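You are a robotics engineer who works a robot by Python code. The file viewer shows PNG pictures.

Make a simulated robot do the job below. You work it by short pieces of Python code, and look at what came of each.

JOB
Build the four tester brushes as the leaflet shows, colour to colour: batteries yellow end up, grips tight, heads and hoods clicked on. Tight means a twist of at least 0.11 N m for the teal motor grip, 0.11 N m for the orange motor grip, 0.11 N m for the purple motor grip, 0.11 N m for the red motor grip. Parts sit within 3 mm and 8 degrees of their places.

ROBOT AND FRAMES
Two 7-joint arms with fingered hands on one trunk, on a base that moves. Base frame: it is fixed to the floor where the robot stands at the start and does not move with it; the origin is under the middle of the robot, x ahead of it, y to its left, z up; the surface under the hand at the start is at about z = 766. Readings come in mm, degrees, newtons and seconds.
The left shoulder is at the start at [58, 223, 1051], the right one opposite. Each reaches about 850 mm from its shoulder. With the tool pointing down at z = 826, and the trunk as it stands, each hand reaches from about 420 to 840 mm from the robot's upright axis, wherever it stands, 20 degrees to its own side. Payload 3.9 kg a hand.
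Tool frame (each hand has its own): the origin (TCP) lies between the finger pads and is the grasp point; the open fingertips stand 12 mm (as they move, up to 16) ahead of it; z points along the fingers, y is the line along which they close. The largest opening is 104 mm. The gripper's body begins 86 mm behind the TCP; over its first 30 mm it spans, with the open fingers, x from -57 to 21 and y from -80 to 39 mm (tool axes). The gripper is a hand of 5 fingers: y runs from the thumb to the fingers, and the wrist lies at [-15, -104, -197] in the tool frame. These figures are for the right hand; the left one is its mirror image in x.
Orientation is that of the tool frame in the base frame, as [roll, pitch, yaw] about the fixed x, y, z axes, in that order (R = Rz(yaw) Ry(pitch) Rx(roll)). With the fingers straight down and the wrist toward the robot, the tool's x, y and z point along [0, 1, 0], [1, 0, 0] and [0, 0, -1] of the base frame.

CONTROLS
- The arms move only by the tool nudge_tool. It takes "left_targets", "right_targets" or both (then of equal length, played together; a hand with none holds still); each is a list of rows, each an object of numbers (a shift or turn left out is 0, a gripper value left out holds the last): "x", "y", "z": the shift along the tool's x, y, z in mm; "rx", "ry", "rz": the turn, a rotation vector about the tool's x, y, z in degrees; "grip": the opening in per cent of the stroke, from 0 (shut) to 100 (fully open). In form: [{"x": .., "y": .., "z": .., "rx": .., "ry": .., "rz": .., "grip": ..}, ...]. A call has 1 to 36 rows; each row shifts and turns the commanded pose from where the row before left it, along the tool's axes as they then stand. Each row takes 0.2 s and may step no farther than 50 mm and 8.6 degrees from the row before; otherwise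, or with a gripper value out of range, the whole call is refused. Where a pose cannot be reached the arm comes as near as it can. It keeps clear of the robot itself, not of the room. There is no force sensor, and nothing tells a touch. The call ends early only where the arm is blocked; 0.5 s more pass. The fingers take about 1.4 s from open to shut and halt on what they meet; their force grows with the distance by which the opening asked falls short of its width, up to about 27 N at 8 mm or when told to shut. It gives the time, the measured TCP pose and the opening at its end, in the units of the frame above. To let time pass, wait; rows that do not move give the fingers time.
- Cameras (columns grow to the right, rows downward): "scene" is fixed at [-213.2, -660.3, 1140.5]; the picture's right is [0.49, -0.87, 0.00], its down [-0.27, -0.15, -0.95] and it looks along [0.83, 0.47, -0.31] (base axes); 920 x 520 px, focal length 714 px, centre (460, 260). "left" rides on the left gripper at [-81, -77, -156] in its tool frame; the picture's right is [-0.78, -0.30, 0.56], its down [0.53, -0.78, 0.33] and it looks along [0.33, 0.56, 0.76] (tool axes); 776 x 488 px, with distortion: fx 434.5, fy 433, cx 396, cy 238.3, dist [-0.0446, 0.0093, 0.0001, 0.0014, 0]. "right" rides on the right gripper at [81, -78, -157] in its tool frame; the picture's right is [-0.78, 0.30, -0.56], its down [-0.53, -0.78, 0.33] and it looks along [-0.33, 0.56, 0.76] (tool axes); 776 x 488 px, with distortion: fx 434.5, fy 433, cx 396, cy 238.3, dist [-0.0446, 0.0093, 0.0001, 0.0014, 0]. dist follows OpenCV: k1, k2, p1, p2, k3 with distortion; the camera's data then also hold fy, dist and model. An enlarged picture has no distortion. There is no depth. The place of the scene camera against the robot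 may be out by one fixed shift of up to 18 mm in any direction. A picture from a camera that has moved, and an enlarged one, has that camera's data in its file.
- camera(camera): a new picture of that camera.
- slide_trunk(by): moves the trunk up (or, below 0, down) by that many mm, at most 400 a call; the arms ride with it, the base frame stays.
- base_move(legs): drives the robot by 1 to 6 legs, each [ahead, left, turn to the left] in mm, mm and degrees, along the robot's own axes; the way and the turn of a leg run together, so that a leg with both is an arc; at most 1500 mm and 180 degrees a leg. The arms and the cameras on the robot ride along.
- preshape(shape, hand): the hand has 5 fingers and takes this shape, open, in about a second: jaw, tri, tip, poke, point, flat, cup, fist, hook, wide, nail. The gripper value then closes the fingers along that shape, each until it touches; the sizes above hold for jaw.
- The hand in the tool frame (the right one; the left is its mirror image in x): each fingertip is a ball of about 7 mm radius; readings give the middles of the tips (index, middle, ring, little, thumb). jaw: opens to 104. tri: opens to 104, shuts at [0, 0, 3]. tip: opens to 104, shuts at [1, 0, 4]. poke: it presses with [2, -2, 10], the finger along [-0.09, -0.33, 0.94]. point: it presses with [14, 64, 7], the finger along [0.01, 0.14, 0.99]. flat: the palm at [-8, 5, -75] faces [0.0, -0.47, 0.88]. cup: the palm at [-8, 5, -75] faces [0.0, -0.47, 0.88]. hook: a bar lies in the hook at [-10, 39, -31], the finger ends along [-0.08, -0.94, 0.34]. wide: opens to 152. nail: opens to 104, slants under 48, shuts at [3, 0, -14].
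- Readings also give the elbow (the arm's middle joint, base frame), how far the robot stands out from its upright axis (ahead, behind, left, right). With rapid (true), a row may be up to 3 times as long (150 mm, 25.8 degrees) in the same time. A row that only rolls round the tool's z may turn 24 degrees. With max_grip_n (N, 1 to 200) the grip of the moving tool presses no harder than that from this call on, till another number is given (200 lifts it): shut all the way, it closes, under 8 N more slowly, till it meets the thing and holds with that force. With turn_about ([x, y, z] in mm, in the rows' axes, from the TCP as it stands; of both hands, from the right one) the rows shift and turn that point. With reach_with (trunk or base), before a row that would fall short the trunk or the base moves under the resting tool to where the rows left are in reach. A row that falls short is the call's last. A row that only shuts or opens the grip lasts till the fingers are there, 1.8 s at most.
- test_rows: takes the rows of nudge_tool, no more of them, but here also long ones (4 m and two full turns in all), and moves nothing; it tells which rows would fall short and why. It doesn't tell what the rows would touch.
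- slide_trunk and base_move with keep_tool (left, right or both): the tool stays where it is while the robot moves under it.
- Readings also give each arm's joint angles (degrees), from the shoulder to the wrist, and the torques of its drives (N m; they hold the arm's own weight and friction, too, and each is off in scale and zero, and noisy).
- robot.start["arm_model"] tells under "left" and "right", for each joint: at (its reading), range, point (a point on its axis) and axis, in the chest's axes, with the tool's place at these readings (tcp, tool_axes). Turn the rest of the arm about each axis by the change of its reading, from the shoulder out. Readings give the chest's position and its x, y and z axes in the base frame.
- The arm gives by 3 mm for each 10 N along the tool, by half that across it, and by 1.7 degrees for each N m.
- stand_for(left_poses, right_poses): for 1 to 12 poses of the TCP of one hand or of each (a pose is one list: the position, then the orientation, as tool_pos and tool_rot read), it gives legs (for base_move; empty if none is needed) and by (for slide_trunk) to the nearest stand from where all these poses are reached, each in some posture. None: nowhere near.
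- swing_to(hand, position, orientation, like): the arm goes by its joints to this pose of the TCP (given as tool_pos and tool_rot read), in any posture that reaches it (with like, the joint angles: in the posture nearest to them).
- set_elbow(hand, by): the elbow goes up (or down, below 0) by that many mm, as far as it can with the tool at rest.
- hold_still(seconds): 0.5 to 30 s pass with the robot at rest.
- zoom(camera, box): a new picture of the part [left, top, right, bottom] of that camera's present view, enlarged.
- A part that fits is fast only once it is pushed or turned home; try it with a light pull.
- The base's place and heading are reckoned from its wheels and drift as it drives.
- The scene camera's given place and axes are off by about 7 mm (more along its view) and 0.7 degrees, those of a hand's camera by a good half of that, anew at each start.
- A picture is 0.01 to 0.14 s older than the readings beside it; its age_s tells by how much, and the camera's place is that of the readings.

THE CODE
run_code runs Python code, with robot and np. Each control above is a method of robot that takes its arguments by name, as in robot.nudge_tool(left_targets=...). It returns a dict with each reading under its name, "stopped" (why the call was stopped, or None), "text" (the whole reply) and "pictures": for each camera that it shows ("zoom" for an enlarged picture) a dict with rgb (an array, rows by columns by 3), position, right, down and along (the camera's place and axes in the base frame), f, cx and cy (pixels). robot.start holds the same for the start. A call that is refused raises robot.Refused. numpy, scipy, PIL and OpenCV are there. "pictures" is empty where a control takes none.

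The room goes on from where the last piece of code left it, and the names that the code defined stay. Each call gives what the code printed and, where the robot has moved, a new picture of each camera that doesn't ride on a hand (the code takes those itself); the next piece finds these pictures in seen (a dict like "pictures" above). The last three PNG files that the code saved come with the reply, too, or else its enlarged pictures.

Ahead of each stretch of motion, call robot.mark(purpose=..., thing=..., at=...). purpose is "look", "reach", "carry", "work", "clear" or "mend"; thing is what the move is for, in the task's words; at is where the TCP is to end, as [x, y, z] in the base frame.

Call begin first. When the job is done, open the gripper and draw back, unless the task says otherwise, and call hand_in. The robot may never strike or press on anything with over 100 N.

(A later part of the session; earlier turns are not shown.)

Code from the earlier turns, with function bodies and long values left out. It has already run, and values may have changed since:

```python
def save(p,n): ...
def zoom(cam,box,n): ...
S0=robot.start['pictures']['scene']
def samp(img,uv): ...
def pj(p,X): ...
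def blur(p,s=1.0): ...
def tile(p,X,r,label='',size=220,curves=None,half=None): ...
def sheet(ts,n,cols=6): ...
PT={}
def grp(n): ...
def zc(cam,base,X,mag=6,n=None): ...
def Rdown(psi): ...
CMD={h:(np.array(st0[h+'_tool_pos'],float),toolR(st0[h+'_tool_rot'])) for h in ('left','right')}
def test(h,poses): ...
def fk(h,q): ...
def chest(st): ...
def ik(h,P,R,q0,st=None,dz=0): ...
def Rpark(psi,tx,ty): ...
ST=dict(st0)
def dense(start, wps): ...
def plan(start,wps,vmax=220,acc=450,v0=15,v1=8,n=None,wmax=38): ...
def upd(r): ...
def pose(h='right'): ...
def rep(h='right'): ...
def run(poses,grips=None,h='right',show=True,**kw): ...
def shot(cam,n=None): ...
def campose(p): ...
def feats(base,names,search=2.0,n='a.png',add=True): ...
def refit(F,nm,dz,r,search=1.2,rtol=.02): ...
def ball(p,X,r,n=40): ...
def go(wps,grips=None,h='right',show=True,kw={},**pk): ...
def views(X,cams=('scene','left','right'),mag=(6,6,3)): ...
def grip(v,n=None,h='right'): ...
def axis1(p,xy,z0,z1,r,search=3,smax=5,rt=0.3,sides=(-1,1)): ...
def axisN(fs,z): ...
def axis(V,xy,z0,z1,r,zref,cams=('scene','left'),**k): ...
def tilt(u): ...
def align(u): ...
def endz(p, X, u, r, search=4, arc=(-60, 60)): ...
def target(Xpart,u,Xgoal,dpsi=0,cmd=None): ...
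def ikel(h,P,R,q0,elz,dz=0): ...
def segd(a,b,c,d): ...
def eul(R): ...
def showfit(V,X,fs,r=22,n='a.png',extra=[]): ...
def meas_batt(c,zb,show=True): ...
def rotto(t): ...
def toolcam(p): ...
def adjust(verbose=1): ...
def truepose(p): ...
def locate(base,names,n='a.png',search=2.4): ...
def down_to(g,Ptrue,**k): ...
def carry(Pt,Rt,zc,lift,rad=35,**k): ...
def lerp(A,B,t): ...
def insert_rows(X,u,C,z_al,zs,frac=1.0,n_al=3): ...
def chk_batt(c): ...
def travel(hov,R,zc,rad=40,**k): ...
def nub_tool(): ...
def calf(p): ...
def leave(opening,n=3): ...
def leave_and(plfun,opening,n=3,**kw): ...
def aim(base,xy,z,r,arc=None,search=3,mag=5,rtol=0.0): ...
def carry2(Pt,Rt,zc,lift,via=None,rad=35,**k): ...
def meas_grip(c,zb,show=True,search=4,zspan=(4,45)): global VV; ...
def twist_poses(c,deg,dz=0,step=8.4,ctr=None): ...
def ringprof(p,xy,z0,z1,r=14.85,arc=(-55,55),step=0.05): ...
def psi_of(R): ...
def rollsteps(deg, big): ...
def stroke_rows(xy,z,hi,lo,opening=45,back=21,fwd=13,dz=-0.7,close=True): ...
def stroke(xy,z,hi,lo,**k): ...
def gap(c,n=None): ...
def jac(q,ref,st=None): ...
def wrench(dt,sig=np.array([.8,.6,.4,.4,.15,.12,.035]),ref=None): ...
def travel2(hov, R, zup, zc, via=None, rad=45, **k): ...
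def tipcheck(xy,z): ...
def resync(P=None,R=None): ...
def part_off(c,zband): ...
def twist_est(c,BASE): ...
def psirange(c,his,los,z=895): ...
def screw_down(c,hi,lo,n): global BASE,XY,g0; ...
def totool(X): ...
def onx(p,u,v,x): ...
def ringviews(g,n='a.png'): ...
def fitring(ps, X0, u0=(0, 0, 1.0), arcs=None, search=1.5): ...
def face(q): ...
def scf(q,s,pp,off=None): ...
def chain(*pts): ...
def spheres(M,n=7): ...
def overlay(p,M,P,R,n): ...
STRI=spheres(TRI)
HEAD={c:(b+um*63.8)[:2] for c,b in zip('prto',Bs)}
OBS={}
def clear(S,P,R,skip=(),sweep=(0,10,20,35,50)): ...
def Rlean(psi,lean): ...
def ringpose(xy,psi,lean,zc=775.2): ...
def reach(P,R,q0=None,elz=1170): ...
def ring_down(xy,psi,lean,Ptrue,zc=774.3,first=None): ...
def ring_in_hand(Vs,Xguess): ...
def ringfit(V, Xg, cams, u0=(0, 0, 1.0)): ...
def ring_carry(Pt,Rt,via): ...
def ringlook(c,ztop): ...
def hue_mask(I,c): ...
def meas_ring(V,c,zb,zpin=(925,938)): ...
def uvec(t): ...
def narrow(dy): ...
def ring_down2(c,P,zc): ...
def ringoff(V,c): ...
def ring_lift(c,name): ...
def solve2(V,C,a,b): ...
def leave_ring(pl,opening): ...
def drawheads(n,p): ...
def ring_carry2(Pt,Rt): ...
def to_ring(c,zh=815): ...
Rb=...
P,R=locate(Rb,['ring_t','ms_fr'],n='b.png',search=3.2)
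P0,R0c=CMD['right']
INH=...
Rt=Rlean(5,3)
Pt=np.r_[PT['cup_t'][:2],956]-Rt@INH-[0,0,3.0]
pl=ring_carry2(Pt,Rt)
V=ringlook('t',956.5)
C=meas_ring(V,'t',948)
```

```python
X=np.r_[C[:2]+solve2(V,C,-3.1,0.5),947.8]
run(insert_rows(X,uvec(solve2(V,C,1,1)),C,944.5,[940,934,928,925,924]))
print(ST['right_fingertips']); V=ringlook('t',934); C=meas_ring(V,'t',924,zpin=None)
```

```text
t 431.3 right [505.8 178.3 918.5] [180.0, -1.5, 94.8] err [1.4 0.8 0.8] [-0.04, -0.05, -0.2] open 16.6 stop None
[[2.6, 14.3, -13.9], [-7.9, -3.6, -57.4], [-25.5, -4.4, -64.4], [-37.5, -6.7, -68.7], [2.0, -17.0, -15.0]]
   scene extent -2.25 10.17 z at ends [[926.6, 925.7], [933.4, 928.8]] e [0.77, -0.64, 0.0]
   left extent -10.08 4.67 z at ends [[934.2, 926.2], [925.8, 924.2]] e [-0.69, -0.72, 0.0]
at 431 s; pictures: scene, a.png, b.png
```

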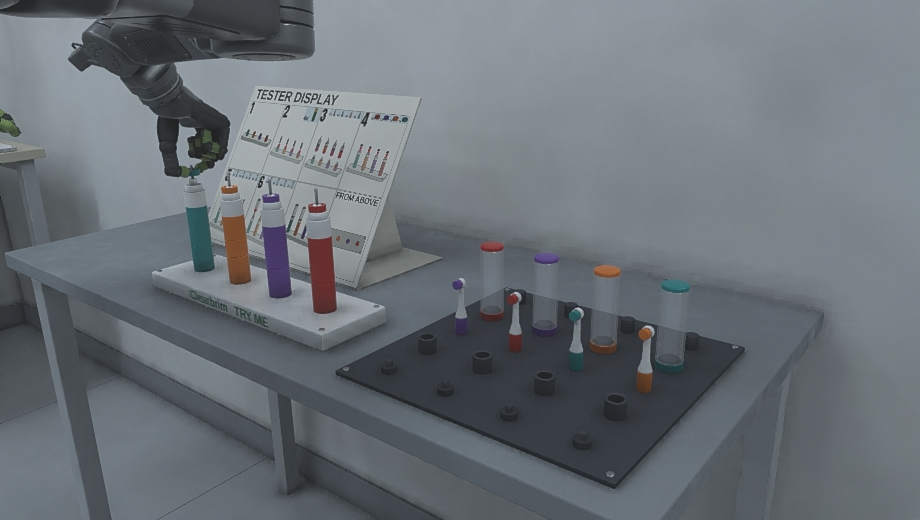

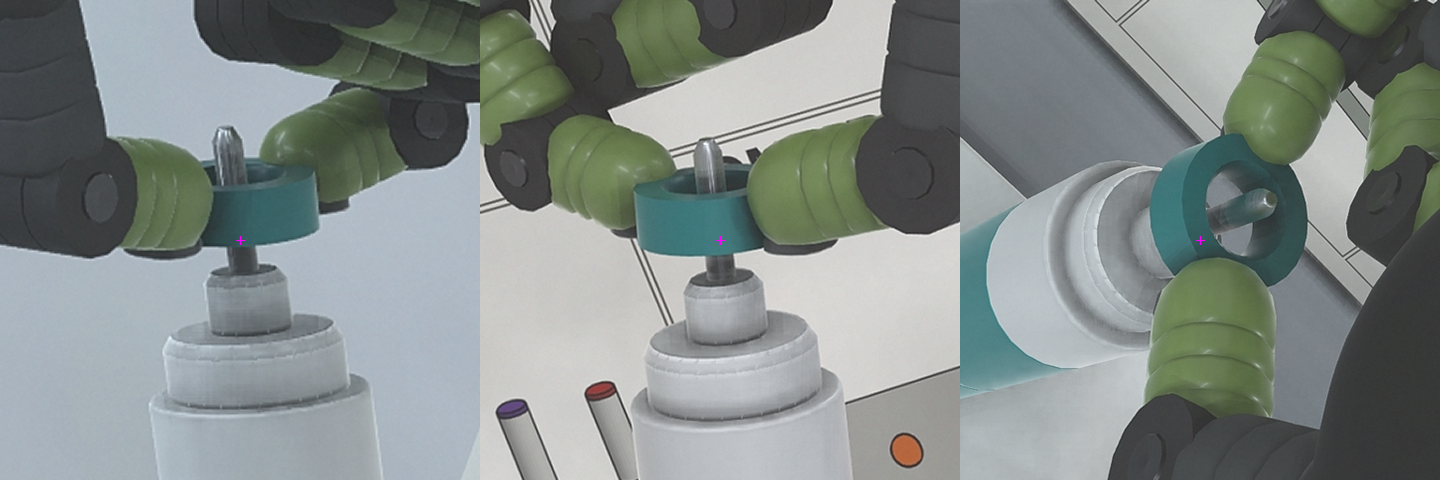

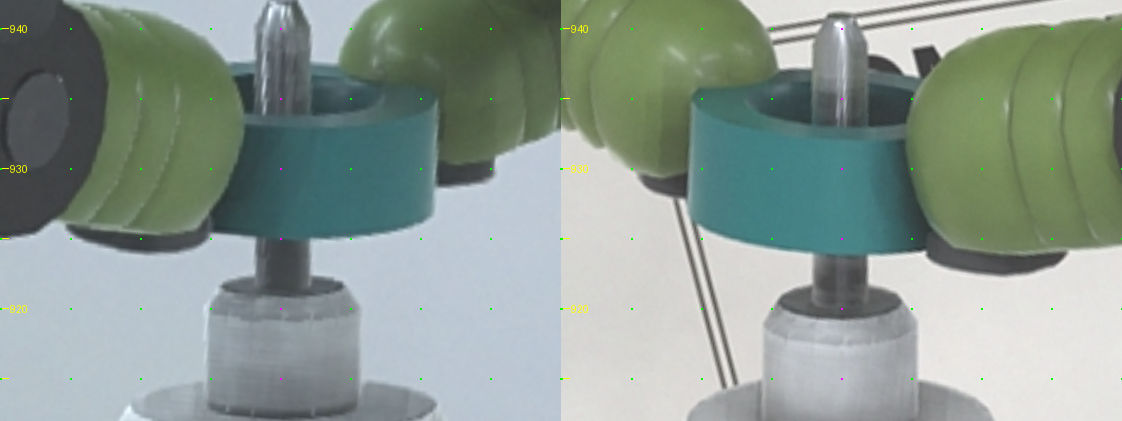

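```python
X=np.r_[C[:2]+solve2(V,C,0.1,0.0),927.2]
run(insert_rows(X,uvec([0,0]),C,923.5,[920.5,917.5,915,913.6,913],n_al=2))
print(ST['right_fingertips'],ST['right_joint torques']); V=ringlook('t',924)
```

```text
t 433.1 right [505.  177.3 905.2] [179.9, -1.5, 94.8] err [ 0.6 -0.3  1.7] [-0.03, -0.15, -0.2] open 16.9 stop None
[[2.6, 14.3, -13.9], [-7.9, -3.6, -57.4], [-25.5, -4.4, -64.4], [-37.5, -6.7, -68.7], [2.0, -17.0, -15.0]] [14.47, -0.87, 5.76, 0.96, -0.6, -0.04, 0.05]
at 433 s; pictures: scene, a.png
```

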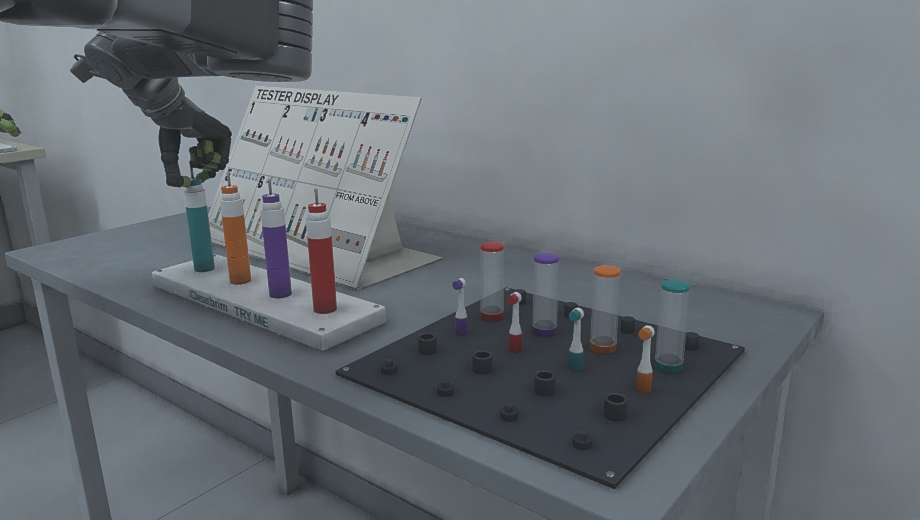

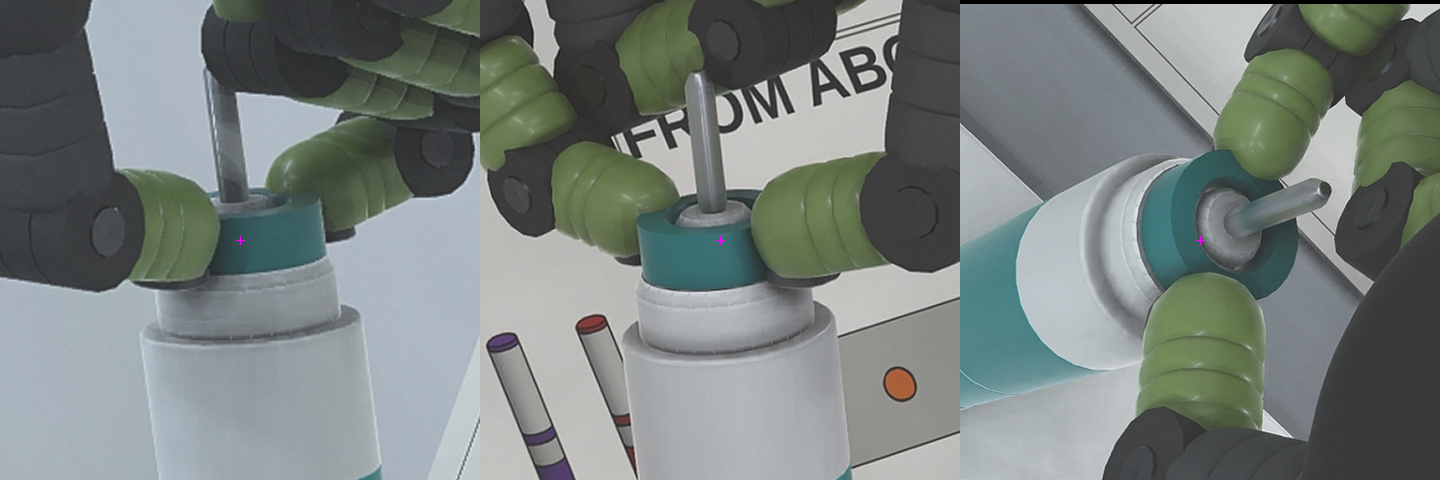

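```python
zoom('left',[330,262,400,306],'a.png'); zoom('scene',[218,186,252,212],'b.png')
def tri_model(gap):
    S=STRI.copy(); dy=(31.5-gap)/2
    S[:21,1]-=dy*np.repeat([1,.75,.3],7); S[21:42,1]-=dy*np.repeat([1,.75,.3],7); S[42:63,1]+=dy*np.repeat([.9,.6,.25],7); return S
S30=tri_model(31)
for c in 'topr':
    print(c,[(psi,)+clear(S30,np.r_[HEAD[c],784],Rdown(psi),skip=['head_'+c],sweep=(0,20,40)) for psi in (20,30,40,50,60,70,80)])
```

```text
t [(20, -1.9, 'hood_o'), (30, -4.1, 'hood_o'), (40, -6.5, 'hood_o'), (50, -12.0, 'hood_o'), (60, -12.0, 'hood_o'), (70, -6.9, 'hood_o'), (80, -2.6, 'hood_o')]
o [(20, -1.9, 'hood_t'), (30, -4.1, 'hood_t'), (40, -6.5, 'hood_t'), (50, -12.0, 'hood_t'), (60, -12.0, 'hood_t'), (70, -6.9, 'hood_t'), (80, -2.6, 'hood_t')]
p [(20, -1.9, 'hood_r'), (30, -4.1, 'hood_r'), (40, -6.5, 'hood_r'), (50, -12.0, 'hood_r'), (60, -12.0, 'hood_r'), (70, -6.9, 'hood_r'), (80, -2.6, 'hood_r')]
r [(20, -1.9, 'hood_p'), (30, -4.1, 'hood_p'), (40, -6.5, 'hood_p'), (50, -12.0, 'hood_p'), (60, -12.0, 'hood_p'), (70, -6.9, 'hood_p'), (80, -2.6, 'hood_p')]
at 433 s; pictures: a.png, b.png
```

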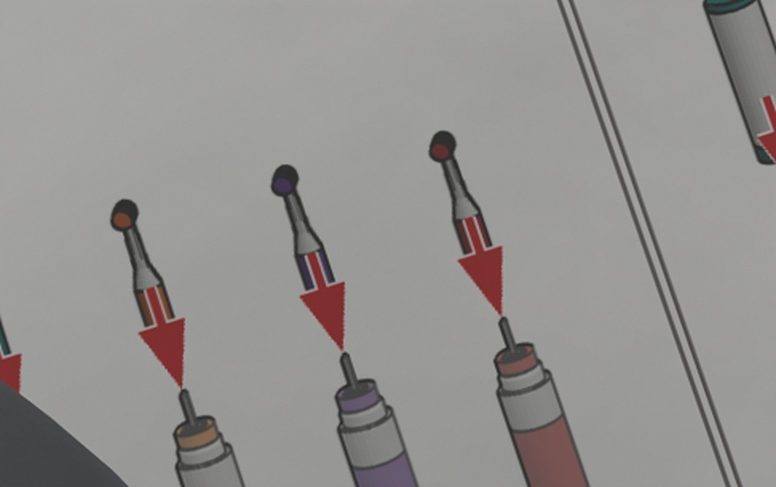

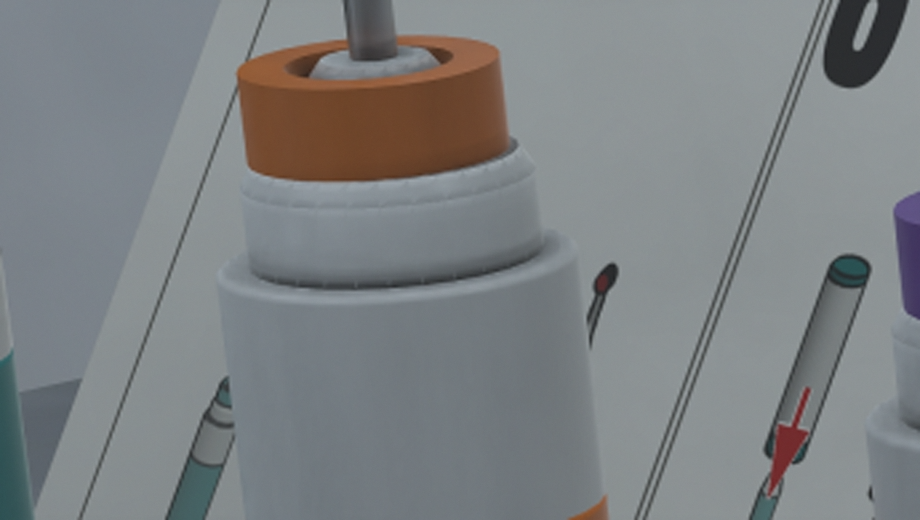

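```python
for c in 'tp':
  for z in (784,787):
    print(c,z,[(psi,)+clear(S30,np.r_[HEAD[c],z],Rdown(psi),skip=['head_'+c],sweep=(0,20,40)) for psi in range(-120,181,10)])
```

```text
t 784 [(-120, 22.7, 'head_o'), (-110, 19.9, 'head_o'), (-100, 14.4, 'head_o'), (-90, 12.1, 'head_o'), (-80, 14.0, 'head_o'), (-70, 19.3, 'head_o'), (-60, 16.3, 'hood_o'), (-50, 9.6, 'hood_o'), (-40, 3.8, 'hood_o'), (-30, -0.1, 'hood_o'), (-20, -1.0, 'hood_o'), (-10, -6.5, 'hood_o'), (0, -11.0, 'hood_o'), (10, -8.8, 'hood_o'), (20, -1.9, 'hood_o'), (30, -4.1, 'hood_o'), (40, -6.5, 'hood_o'), (50, -12.0, 'hood_o'), (60, -12.0, 'hood_o'), (70, -6.9, 'hood_o'), (80, -2.6, 'hood_o'), (90, -0.1, 'hood_o'), (100, 2.0, 'hood_o'), (110, 6.7, 'hood_o'), (120, 11.3, 'hood_o'), (130, 14.9, 'hood_o'), (140, 8.9, 'hood_o'), (150, 3.6, 'hood_o'), (160, -0.1, 'hood_o'), (170, -1.6, 'hood_o'), (180, -0.4, 'hood_o')]
t 787 [(-120, 22.6, 'head_o'), (-110, 20.0, 'head_o'), (-100, 14.4, 'head_o'), (-90, 12.2, 'head_o'), (-80, 14.1, 'head_o'), (-70, 19.4, 'head_o'), (-60, 16.3, 'hood_o'), (-50, 9.6, 'hood_o'), (-40, 3.8, 'hood_o'), (-30, -0.1, 'hood_o'), (-20, -1.0, 'hood_o'), (-10, -6.5, 'hood_o'), (0, -11.0, 'hood_o'), (10, -8.8, 'hood_o'), (20, -1.9, 'hood_o'), (30, -4.1, 'hood_o'), (40, -6.3, 'hood_o'), (50, -12.0, 'hood_o'), (60, -12.0, 'hood_o'), (70, -6.9, 'hood_o'), (80, -2.6, 'hood_o'), (90, -0.1, 'hood_o'), (100, 2.0, 'hood_o'), (110, 6.7, 'hood_o'), (120, 13.0, 'hood_o'), (130, 14.9, 'hood_o'), (140, 8.9, 'hood_o'), (150, 3.6, 'hood_o'), (160, -0.1, 'hood_o'), (170, -1.6, 'hood_o'), (180, -0.4, 'hood_o')]
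p 784 [(-120, 22.7, 'head_r'), (-110, 19.9, 'head_r'), (-100, 14.4, 'head_r'), (-90, 12.2, 'head_r'), (-80, 14.0, 'head_r'), (-70, 19.3, 'head_r'), (-60, 16.3, 'hood_r'), (-50, 9.6, 'hood_r'), (-40, 3.8, 'hood_r'), (-30, -0.1, 'hood_r'), (-20, -1.0, 'hood_r'), (-10, -6.5, 'hood_r'), (0, -11.0, 'hood_r'), (10, -8.8, 'hood_r'), (20, -1.9, 'hood_r'), (30, -4.1, 'hood_r'), (40, -6.5, 'hood_r'), (50, -12.0, 'hood_r'), (60, -12.0, 'hood_r'), (70, -6.9, 'hood_r'), (80, -2.6, 'hood_r'), (90, -0.1, 'hood_r'), (100, 2.0, 'hood_r'), (110, 6.7, 'hood_r'), (120, 11.3, 'hood_r'), (130, 14.9, 'hood_r'), (140, 8.9, 'hood_r'), (150, 3.6, 'hood_r'), (160, -0.1, 'hood_r'), (170, -1.6, 'hood_r'), (180, -0.4, 'hood_r')]
p 787 [(-120, 22.7, 'head_r'), (-110, 20.0, 'head_r'), (-100, 14.5, 'head_r'), (-90, 12.2, 'head_r'), (-80, 14.1, 'head_r'), (-70, 19.4, 'head_r'), (-60, 16.3, 'hood_r'), (-50, 9.6, 'hood_r'), (-40, 3.8, 'hood_r'), (-30, -0.1, 'hood_r'), (-20, -1.0, 'hood_r'), (-10, -6.5, 'hood_r'), (0, -11.0, 'hood_r'), (10, -8.8, 'hood_r'), (20, -1.9, 'hood_r'), (30, -4.1, 'hood_r'), (40, -6.3, 'hood_r'), (50, -12.0, 'hood_r'), (60, -12.0, 'hood_r'), (70, -6.9, 'hood_r'), (80, -2.6, 'hood_r'), (90, -0.1, 'hood_r'), (100, 2.0, 'hood_r'), (110, 6.7, 'hood_r'), (120, 13.0, 'hood_r'), (130, 14.9, 'hood_r'), (140, 8.9, 'hood_r'), (150, 3.6, 'hood_r'), (160, -0.1, 'hood_r'), (170, -1.6, 'hood_r'), (180, -0.4, 'hood_r')]
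at 433 s; pictures: none, as the robot has not moved
```

```python
up=(CMD['right'][0]+[0,0,65],CMD['right'][1])
for c in 'topr':
    for psi in (-55,-45,110,115,120,125):
        R_=Rdown(psi); h=np.r_[HEAD[c],784]; cpt=PT['cup_'+c][:2]
        pl=[up,([470,-200,970],Rdown((5+psi)/2)),(h+[0,0,90],R_),(h,R_),(h+[0,0,200],R_),([450,-130,985],R_),(np.r_[cpt,975],R_),(np.r_[cpt,932],R_)]
        print(c,psi,test('right',pl)['text'][:120].replace('\n',' ').replace('right fingertips at the last pose, as now bent (base frame):',''))
```

```text
t -55 right hand would fall short: row 7, 8 (row 7: joint 2 at its end (1 is at the shoulder); short by 48.0 mm and 0.0 degree
t -45 right hand would fall short: row 7, 8 (row 7: joint 2 at its end (1 is at the shoulder); short by 31.0 mm and 0.0 degree
t 110 every row is in reach  [[496.0, 191.0, 948.0], [512.0, 179.0
t 115 every row is in reach  [[495.0, 191.0, 948.0], [512.0, 180.0
t 120 right hand would fall short: row 7, 8 (row 7: joint 2 at its end (1 is at the shoulder); short by 9.0 mm and 0.0 degrees
t 125 right hand would fall short: row 4, 7, 8 (row 4: the arm is stretched; short by 8.0 mm and 0.0 degrees; the last pose is
o -55 every row is in reach  [[499.0, 81.0, 948.0], [480.0, 89.0, 
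o -45 every row is in reach  [[501.0, 83.0, 948.0], [481.0, 87.0, 
o 110 right hand would fall short: row 4, 5 (row 4: the arm is stretched; short by 71.0 mm and 0.0 degrees; another posture of
o 115 right hand would fall short: row 4, 5 (row 4: the arm is stretched; short by 88.0 mm and 0.0 degrees; another posture of
o 120 right hand would fall short: row 3, 4, 5 (row 3: the arm is stretched; short by 5.0 mm and 1.0 degrees; another posture 
o 125 right hand would fall short: row 3, 4, 5 (row 3: joint 6 at its end (1 is at the shoulder); short by 9.0 mm and 2.0 degr
p -55 every row is in reach  [[484.0, -8.0, 948.0], [466.0, 0.0, 9
p -45 every row is in reach  [[486.0, -6.0, 948.0], [466.0, -1.0, 
p 110 every row is in reach  [[466.0, 14.0, 948.0], [482.0, 2.0, 9
p 115 every row is in reach  [[465.0, 14.0, 948.0], [482.0, 3.0, 9
p 120 every row is in reach  [[464.0, 13.0, 948.0], [482.0, 4.0, 9
p 125 every row is in reach  [[463.0, 12.0, 948.0], [482.0, 4.0, 9
r -55 every row is in reach  [[469.0, -96.0, 948.0], [451.0, -88.0
r -45 every row is in reach  [[471.0, -94.0, 948.0], [451.0, -90.0
r 110 every row is in reach  [[452.0, -74.0, 948.0], [468.0, -87.0
r 115 every row is in reach  [[451.0, -75.0, 948.0], [468.0, -86.0
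r 120 every row is in reach  [[450.0, -76.0, 948.0], [468.0, -85.0
r 125 every row is in reach  [[449.0, -77.0, 948.0], [467.0, -84.0
at 433 s; pictures: scene
```

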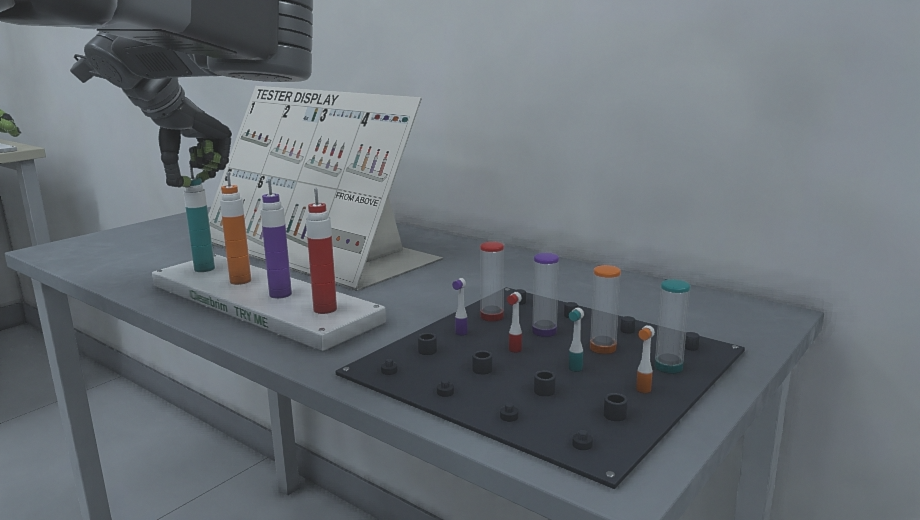

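```python
print(OBS['head_p'],OBS['hood_p'],OBS['brush_t'])
p=shot('scene','a.png')
pl_=shot('left','b.png')
zs=zc('scene',S0,np.r_[HEAD['r'],810],mag=3,n='c.png')
```

```text
[(array([ 510. , -255.9]), 7.6, 790), (array([ 510. , -255.9]), 4.5, 838), (array([ 508.1, -255.6]), 8, 838, 823)] [(array([ 559.9, -345.4]), 15, 864)] [(array([502.8, 180.2]), 15, 912), (array([502.8, 180.2]), 10.8, 921), (array([502.8, 180.2]), 2, 943)]
at 433 s; pictures: a.png, b.png, c.png
```

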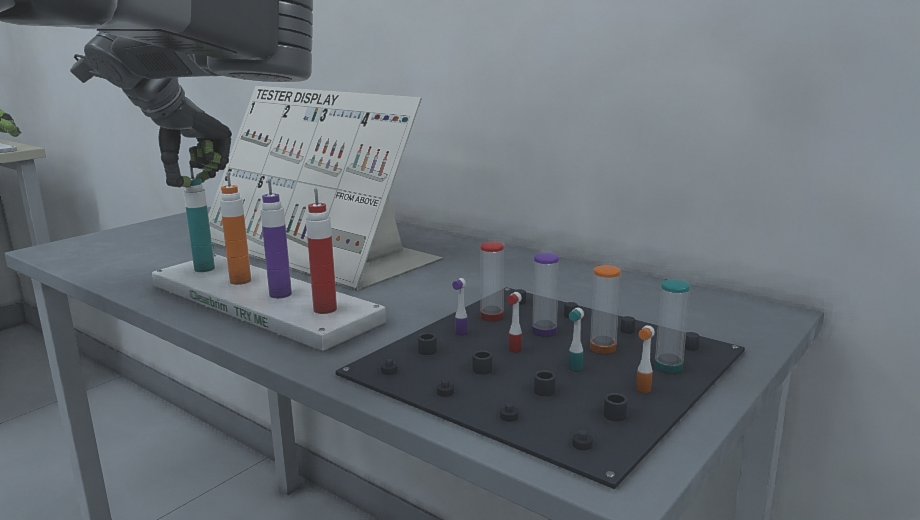

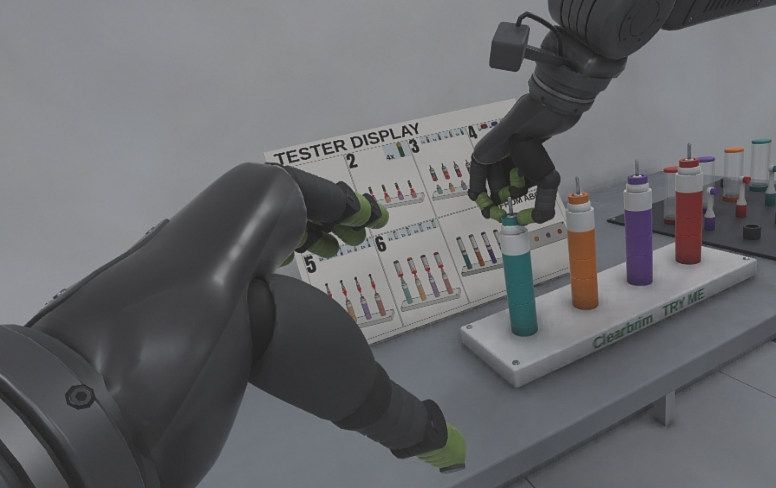

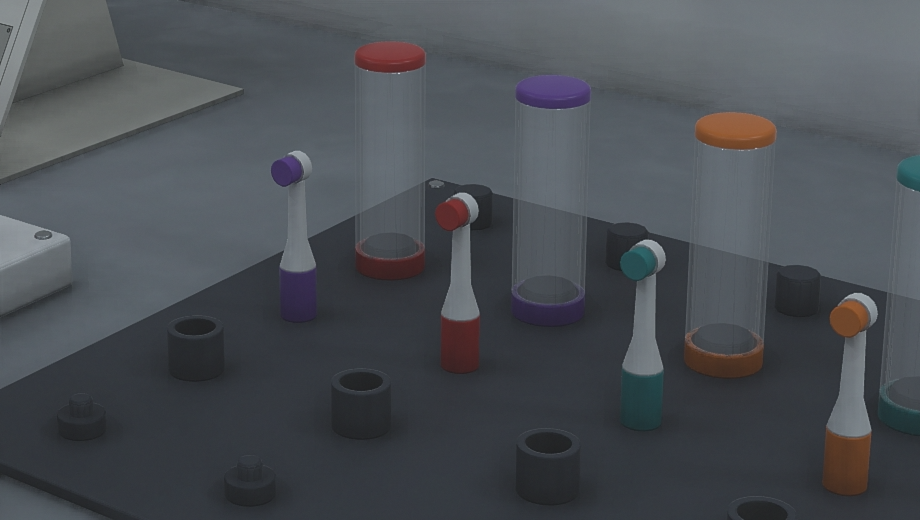

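```python
S30_=tri_model(31)
for psi in (110,112,114,116,118):
    R=Rdown(psi); P=np.r_[HEAD['t'],785]
    print(psi,clear(S30_,P,R,skip=('head_t',)),[clear(S30_,P,R,skip=tuple(k for k in OBS if k!='head_t'))])
R=Rdown(114); hov=np.r_[HEAD['t'],888]
pl=travel2(hov,R,955,925,via=(482,-140,970))
print(len(pl)); 
for p_,R_ in pl: print(p_.round(0),round(np.degrees(np.arctan2(R_[1,1],R_[0,1])),0),end='; ')
print(test('right',pl+[(np.r_[HEAD['t'],785],R),(np.r_[HEAD['t'],880],R),(np.r_[470,-150,985],R),(np.r_[PT['cup_t'][:2],975],R),(np.r_[PT['cup_t'][:2],935],R)])['text'])
```

```text
110 (6.7, 'hood_o') [(7.1, 'head_t')]
112 (7.9, 'hood_o') [(7.1, 'head_t')]
114 (9.1, 'hood_o') [(7.1, 'head_t')]
116 (10.4, 'hood_o') [(7.1, 'head_t')]
118 (11.4, 'hood_o') [(7.1, 'head_t')]
19
[504. 178. 915.] 5.0; [504. 178. 942.] 5.0; [503. 155. 969.] 12.0; [500. 115. 969.] 19.0; [497.  75. 969.] 26.0; [494.  35. 969.] 34.0; [491.  -5. 970.] 41.0; [489. -45. 969.] 48.0; [487. -86. 968.] 55.0; [ 485. -126.  966.] 63.0; [ 484. -166.  963.] 70.0; [ 483. -206.  958.] 77.0; [ 483. -246.  953.] 84.0; [ 483. -286.  946.] 92.0; [ 483. -325.  940.] 99.0; [ 483. -365.  933.] 106.0; [ 484. -401.  921.] 113.0; [ 484. -413.  898.] 114.0; [ 484. -414.  888.] 114.0; every row is in reach
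right fingertips at the last pose, as now bent (base frame): [[495.0, 191.0, 951.0], [512.0, 180.0, 994.0], [528.0, 185.0, 1001.0], [539.0, 189.0, 1006.0], [508.0, 163.0, 952.0]]
at 433 s; pictures: scene
```

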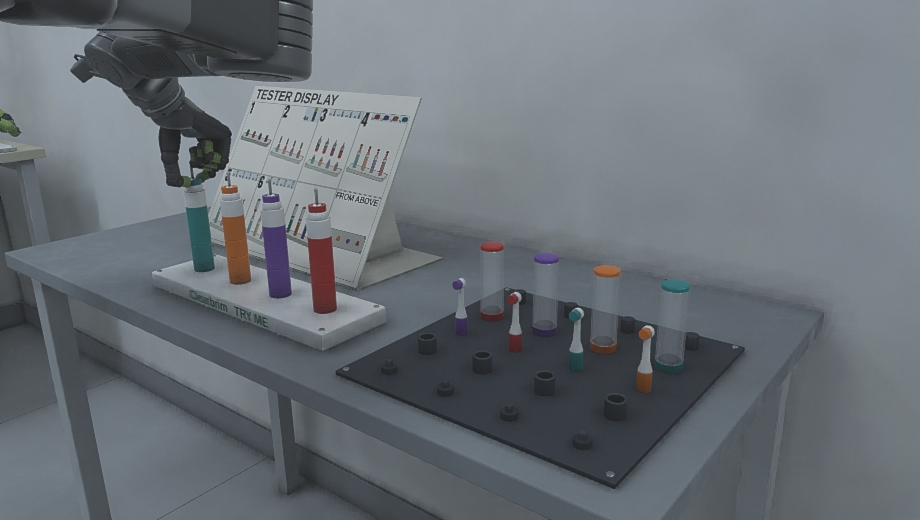

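```python
robot.mark(purpose='clear',thing='teal ring',at=[504,178,960])
R=Rdown(114); hov=np.r_[HEAD['t'],888]
pl=travel2(hov,R,955,925,via=(482,-140,970))
robot.mark(purpose='reach',thing='teal head',at=[float(HEAD['t'][0]),float(HEAD['t'][1]),785])
r=leave_ring(pl,30)
r=upd(robot.preshape(shape='tri',hand='right')); rep(); print(ST['right_fingertips'],ST['right_joint angles'])
Rb=shot('right','b.png')
V=ringlook('t',921)
```

```text
t 439.5 right [ 480.9 -415.5  891.7] [179.9, -0.1, -156.4] err [-2.9 -1.6  3.7] [0.05, 0.13, -0.4] open 31.0 stop None
t 440.4 right [ 480.8 -415.3  891.2] [179.9, -0.1, -156.4] err [-3.  -1.4  3.2] [0.05, 0.13, -0.4] open 96.1 stop None
[[7.7, 55.9, 3.7], [-9.3, 57.0, 4.1], [-25.0, -7.2, -55.9], [-36.2, -8.7, -61.7], [1.1, -58.7, 1.3]] [74.9, 48.5, -75.7, 43.8, 113.6, -101.5, -117.9]
at 441 s; pictures: scene, b.png, a.png
```

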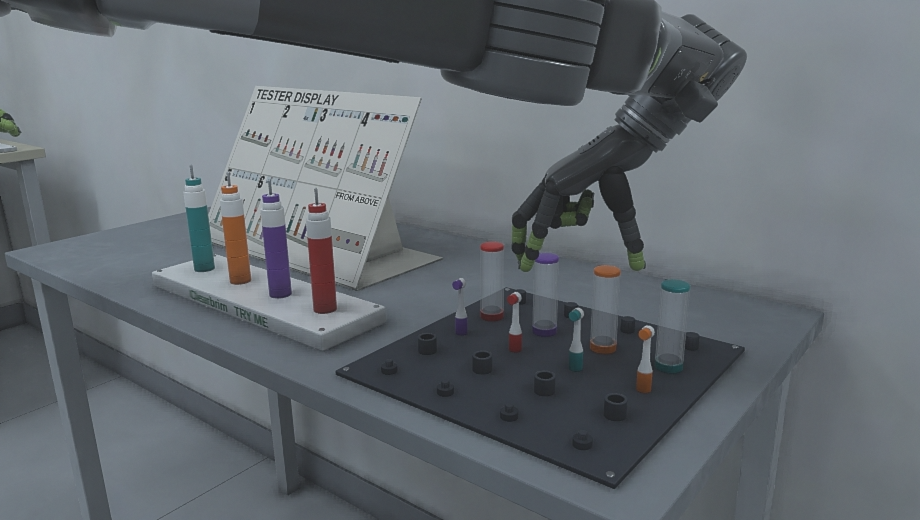

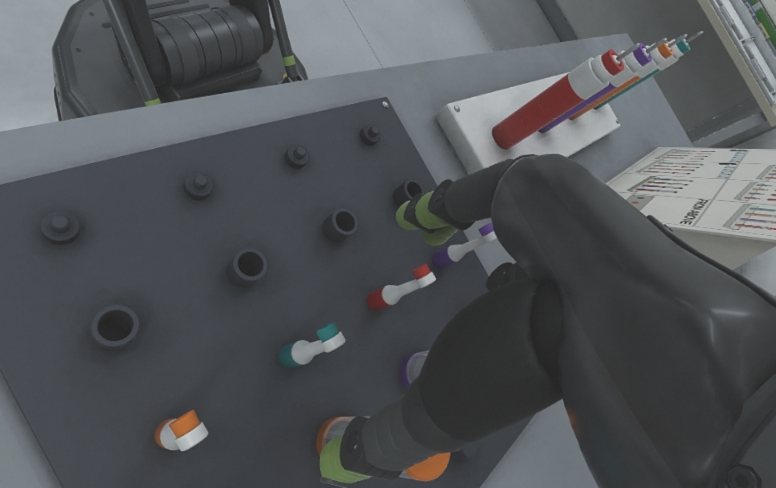

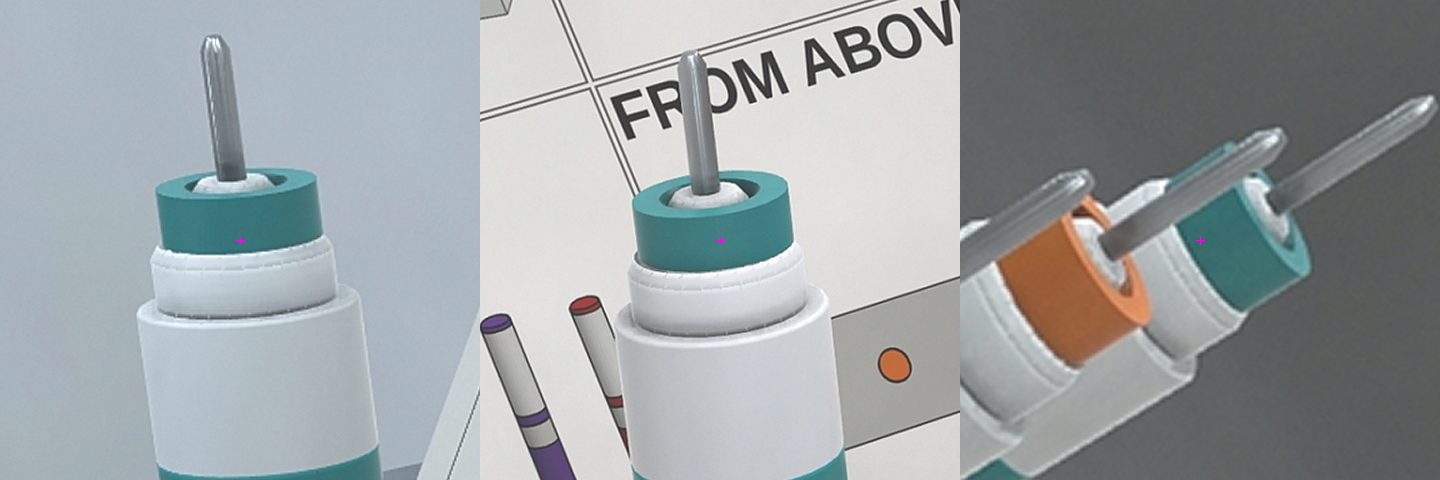

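```python
ts=[]
for c in 'tro':
    off,t_,Pc=aim(Rb,HEAD[c],787,7.5,arc=(-110,110),search=3.5,mag=6); ts.append(t_)
zs=zc('right',Rb,np.r_[HEAD['t'],810],mag=6); ts.append(tile(zs,np.r_[HEAD['t'],810],22,size=400,curves=[]))
sheet(ts,'a.png',cols=4)
P_,R_=locate(Rb,['ms_nl','ss_nr'],n='b.png')
```

```text
circle [ 484.6 -415.4  787. ] 7.5 8.3 tcp [ 482.4 -415.3  891.8] offset [2.2, -0.07]
circle [ 497.8 -336.   787. ] 7.5 8.4 tcp [ 482.4 -415.3  891.8] offset [15.39, 79.28]
circle [ 471.4 -494.8  787. ] 7.5 7.3 tcp [ 482.4 -415.3  891.8] offset [-11.03, -79.45]
cost 35.1 {'scene': [0.39, 8.01, 22.29, -0.33, 0.05, 0.8], 'left': [2.14, 0.36, -10.09, 0.04, -0.2, 0.52], 'right': [-0.48, -1.54, 1.19, -0.34, 0.05, -0.03]}
bad [('right', 'tip', np.float64(0.7))]
true [ 482.2 -415.   892.4] cmd [ 483.8 -413.9  888. ] err [-1.6, -1.12, 4.39] [0.14, 0.14, -0.25]
at 441 s; pictures: a.png, b.png
```

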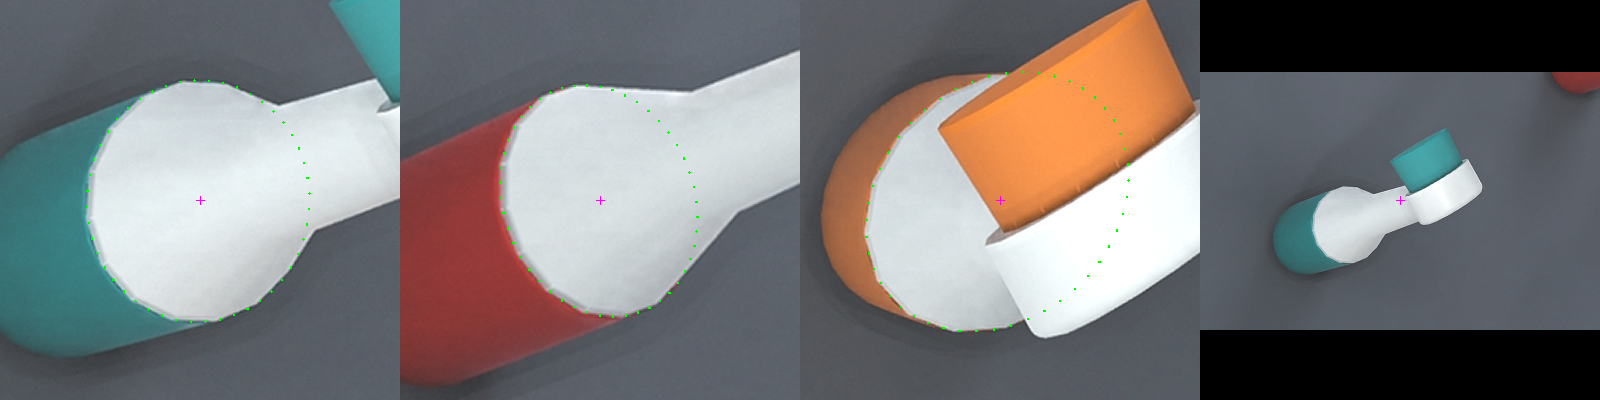

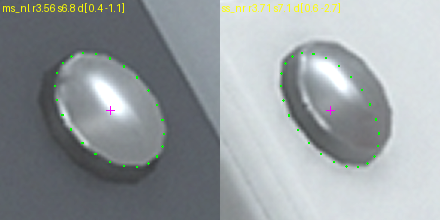

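```python
def head_down(c,off,ez,zg=785):
    P0,R0=CMD['right']; g=np.r_[P0[:2]+off+0.5*R0[:2,0],zg-ez]
    return go([(np.r_[g[:2],g[2]+(P0[2]-g[2])*0.7],None,15),(g,None)],{0:32},vmax=100,acc=250)
r=head_down('t',np.array([2.2,-0.07]),3.7)
print(ST['right_fingertips'])
Rb=shot('right','b.png')
off,t_,Pc=aim(Rb,HEAD['t'],787,7.5,arc=(-100,100),search=3.5,mag=4)
print('in tool',CMD['right'][1][:2,:2].T@off)
sheet([t_,tipcheck(HEAD['t'],790)],'a.png')
```

```text
t 442.4 right [ 484.1 -414.6  785.7] [179.8, -0.1, -156.4] err [-1.5 -0.4  4.4] [0.14, 0.17, -0.4] open 32.7 stop None
[[7.8, 22.4, 4.0], [-8.2, 24.1, 4.0], [-25.0, -7.2, -55.9], [-35.9, -8.8, -60.8], [0.8, -24.2, 2.8]]
circle [ 483.8 -414.7  787. ] 7.5 6.8 tcp [ 484.2 -414.1  784.2] offset [-0.42, -0.6]
in tool [ 0.6 -0.4]
at 442 s; pictures: scene, b.png, a.png
```

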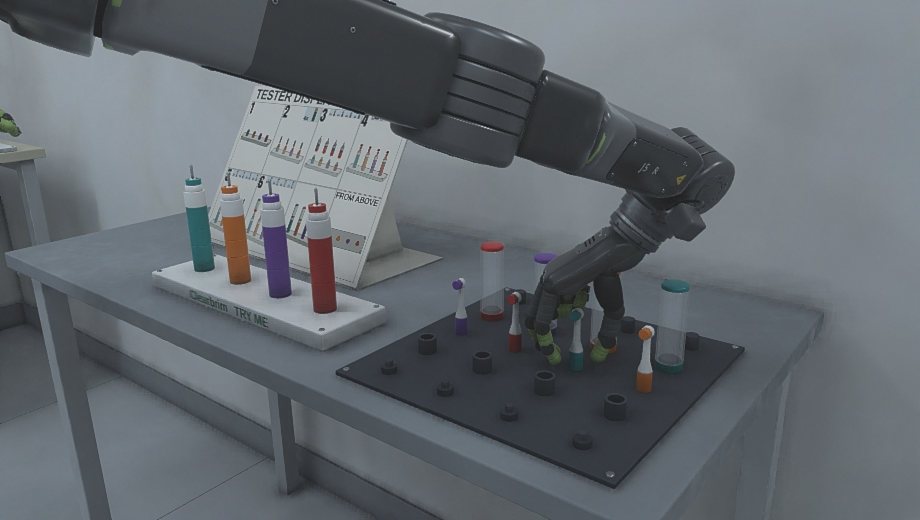

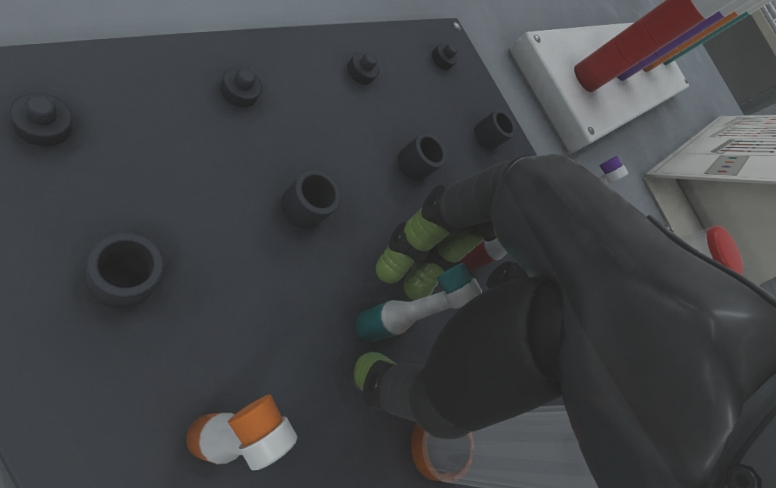

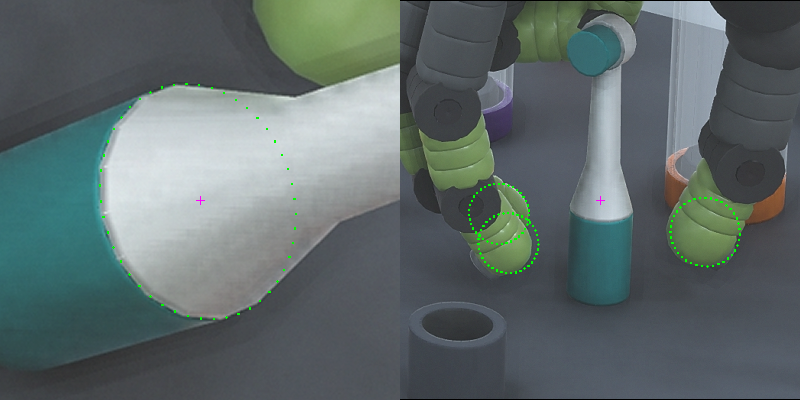

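```python
def vcirc(C,th,r,n=48):
    f=np.array([np.cos(np.radians(th)),np.sin(np.radians(th)),0]); e=np.array([-f[1],f[0],0]); a=np.linspace(0,2*np.pi,n,endpoint=False)
    return C+r*(np.cos(a)[:,None]*e+np.sin(a)[:,None]*np.array([0,0,1.]))
def edge_score(img,uv,w=1.2):
    t=np.roll(uv,-1,-2)-np.roll(uv,1,-2); n=np.stack([t[...,1],-t[...,0]],-1); n/=np.linalg.norm(n,axis=-1,keepdims=True)+1e-9
    return np.sqrt(np.linalg.norm(samp(img,uv+w*n)-samp(img,uv-w*n),axis=-1)).mean(-1)
def facefit(p,C,th,r,search=2.5,fitr=False):
    img=blur(p,1.0); d=C-p['position']; d/=np.linalg.norm(d); e1=np.cross(d,[0,0,1.]); e1/=np.linalg.norm(e1); e2=np.cross(e1,d)
    def sc(q):
        q=np.atleast_2d(q); U=vcirc(np.zeros(3),th,1.)
        X=C+(q[:,:1]*e1+q[:,1:2]*e2)[:,None]+q[:,2,None,None]*U[None]
        return edge_score(img,pj(p,X))
    g=np.arange(-search,search+.01,.15); Q=np.array(np.meshgrid(g,g,np.arange(r-.6,r+.61,.15) if fitr else [r])).reshape(3,-1).T; q=Q[sc(Q).argmax()]
    Q=q+np.array(np.meshgrid(np.arange(-.15,.16,.03),np.arange(-.15,.16,.03),np.arange(-.15,.16,.05) if fitr else [0])).reshape(3,-1).T; v=sc(Q); q=Q[v.argmax()]
    return C+q[0]*e1+q[1]*e2,q,v.max(),e1
TH0=170.6; f0=np.array([np.cos(np.radians(TH0)),np.sin(np.radians(TH0)),0])
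ts=[]
for c in 'to':
    p=zc('scene',S0,np.r_[HEAD[c],815])
    fa=axis1(p,HEAD[c],802,822,3.7,search=1.5,smax=0,rt=.5)
    C,q,s,e1=facefit(p,np.r_[HEAD[c],831]+9.5*f0,TH0,5.7,fitr=True)
    print(c,'neck',fa['q'].round(2),'face',q.round(2),round(s,1),'lat face-neck',round((C-np.r_[HEAD[c],831])@e1-fa['q'][0],2),'f0.e1',round(f0@e1,3))
    ts.append(tile(p,np.r_[HEAD[c],825],12,size=440,curves=[vcirc(C,TH0,q[2])]+fa['edges']))
p=zc('right',Rb,np.r_[HEAD['o'],831],mag=4); ts.append(tile(p,np.r_[HEAD['o'],831],9,size=440,curves=[vcirc(np.r_[HEAD['o'],831]+d_*f0,TH0,r_) for d_,r_ in((9.5,5.7),(3,6.5),(-3,6.5))]))
sheet(ts,'a.png')
```

```text
t neck [0.3 0.  3.6] face [ 0.4 -0.3  5.6] 3.6 lat face-neck -4.55 f0.e1 -0.485
o neck [0.4 0.  3.7] face [ 0.3 -0.2  5.5] 5.2 lat face-neck -3.8 f0.e1 -0.392
at 442 s; pictures: a.png
```

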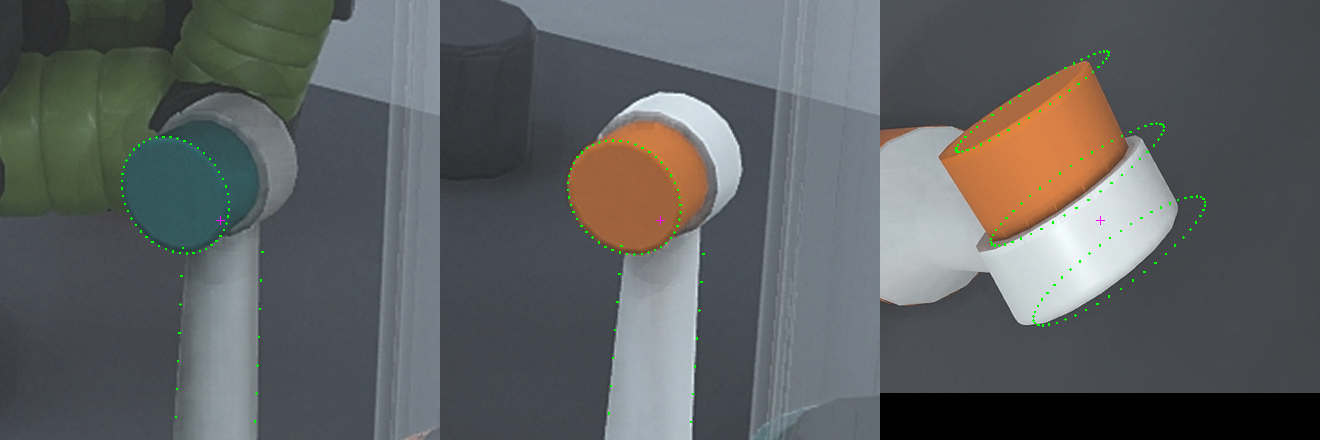

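```python
r=grip(0,10)
Rb=shot('right')
off,t_,Pc=aim(Rb,HEAD['t'],787,7.5,arc=(-60,60),search=2,mag=4)
print('in tool',CMD['right'][1][:2,:2].T@off)
p=zc('scene',S0,np.r_[HEAD['t'],803])
sheet([t_.resize((500,500)),tile(p,np.r_[HEAD['t'],803],28,size=500,curves=[vcirc(np.r_[HEAD['t']+[0.3,-0.3],830.7]+9.5*f0,TH0,5.55)])],'a.png')
```

```text
t 444.0 right [ 484.3 -415.1  785.9] [180.0, -0.2, -156.4] err [-1.3 -0.9  4.6] [-0.08, 0.18, -0.4] open 5.9 stop None
[[9.1, 10.6, 4.1], [-9.9, 8.9, 4.1], [-25.2, -6.4, -58.2], [-36.8, -8.3, -63.8], [-0.7, -10.8, 3.2]]
circle [ 483.6 -413.7  787. ] 7.5 6.6 tcp [ 484.3 -414.5  784.3] offset [-0.69, 0.82]
in tool [0.3 1. ]
at 444 s; pictures: scene, a.png
```

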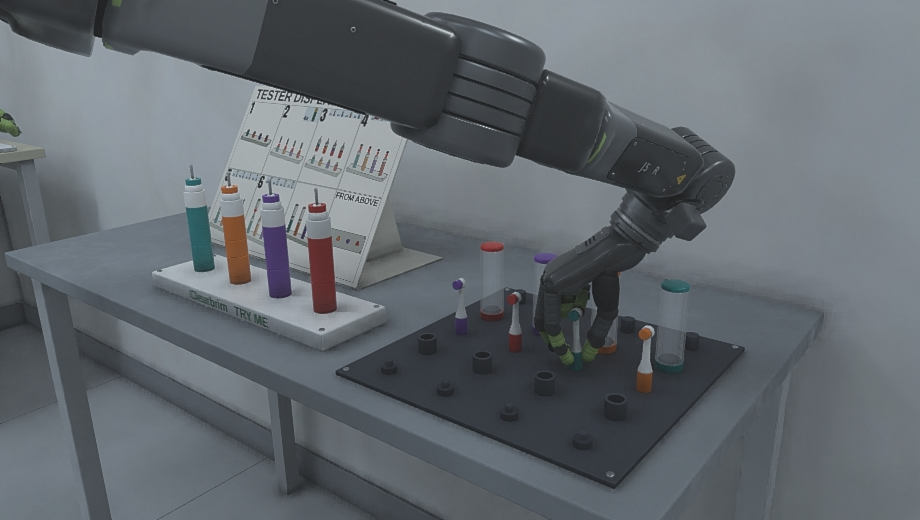

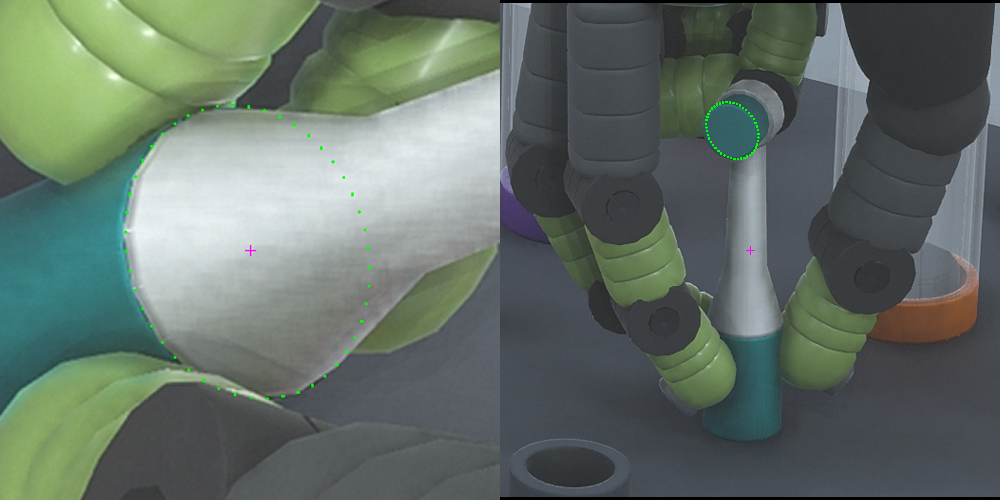

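```python
OBS.pop('head_t',None)
C=PT['cup_t'][:2]
Pt=np.r_[C+[0.3,-0.5],946.5+19-2.0]
robot.mark(purpose='carry',thing='teal head',at=[float(C[0]),float(C[1]),940.5])
pl=carry2(Pt,CMD['right'][1],984,32,rad=95)
print(len(pl),[p_.round(0).tolist() for p_,_ in pl])
r=run(pl)
X=np.r_[C,955]
V=views(X,mag=(6,6,3))
sheet([tile(p,X+[0,0,12],36,size=560,curves=[]) for p in V.values()],'a.png')
```

```text
21 [[486.0, -414.0, 790.0], [486.0, -414.0, 812.0], [486.0, -414.0, 847.0], [486.0, -414.0, 890.0], [486.0, -408.0, 932.0], [486.0, -383.0, 967.0], [488.0, -344.0, 982.0], [489.0, -301.0, 984.0], [490.0, -258.0, 984.0], [491.0, -215.0, 984.0], [493.0, -173.0, 984.0], [494.0, -130.0, 984.0], [495.0, -87.0, 984.0], [497.0, -44.0, 984.0], [498.0, -1.0, 984.0], [499.0, 42.0, 984.0], [500.0, 84.0, 984.0], [502.0, 127.0, 984.0], [503.0, 162.0, 984.0], [503.0, 178.0, 972.0], [503.0, 179.0, 964.0]]
t 449.5 right [503.4 178.6 965.1] [180.0, -0.2, -156.4] err [ 0.2 -0.8  1.6] [-0.08, 0.18, -0.4] open 6.3 stop None
at 449 s; pictures: scene, a.png
```

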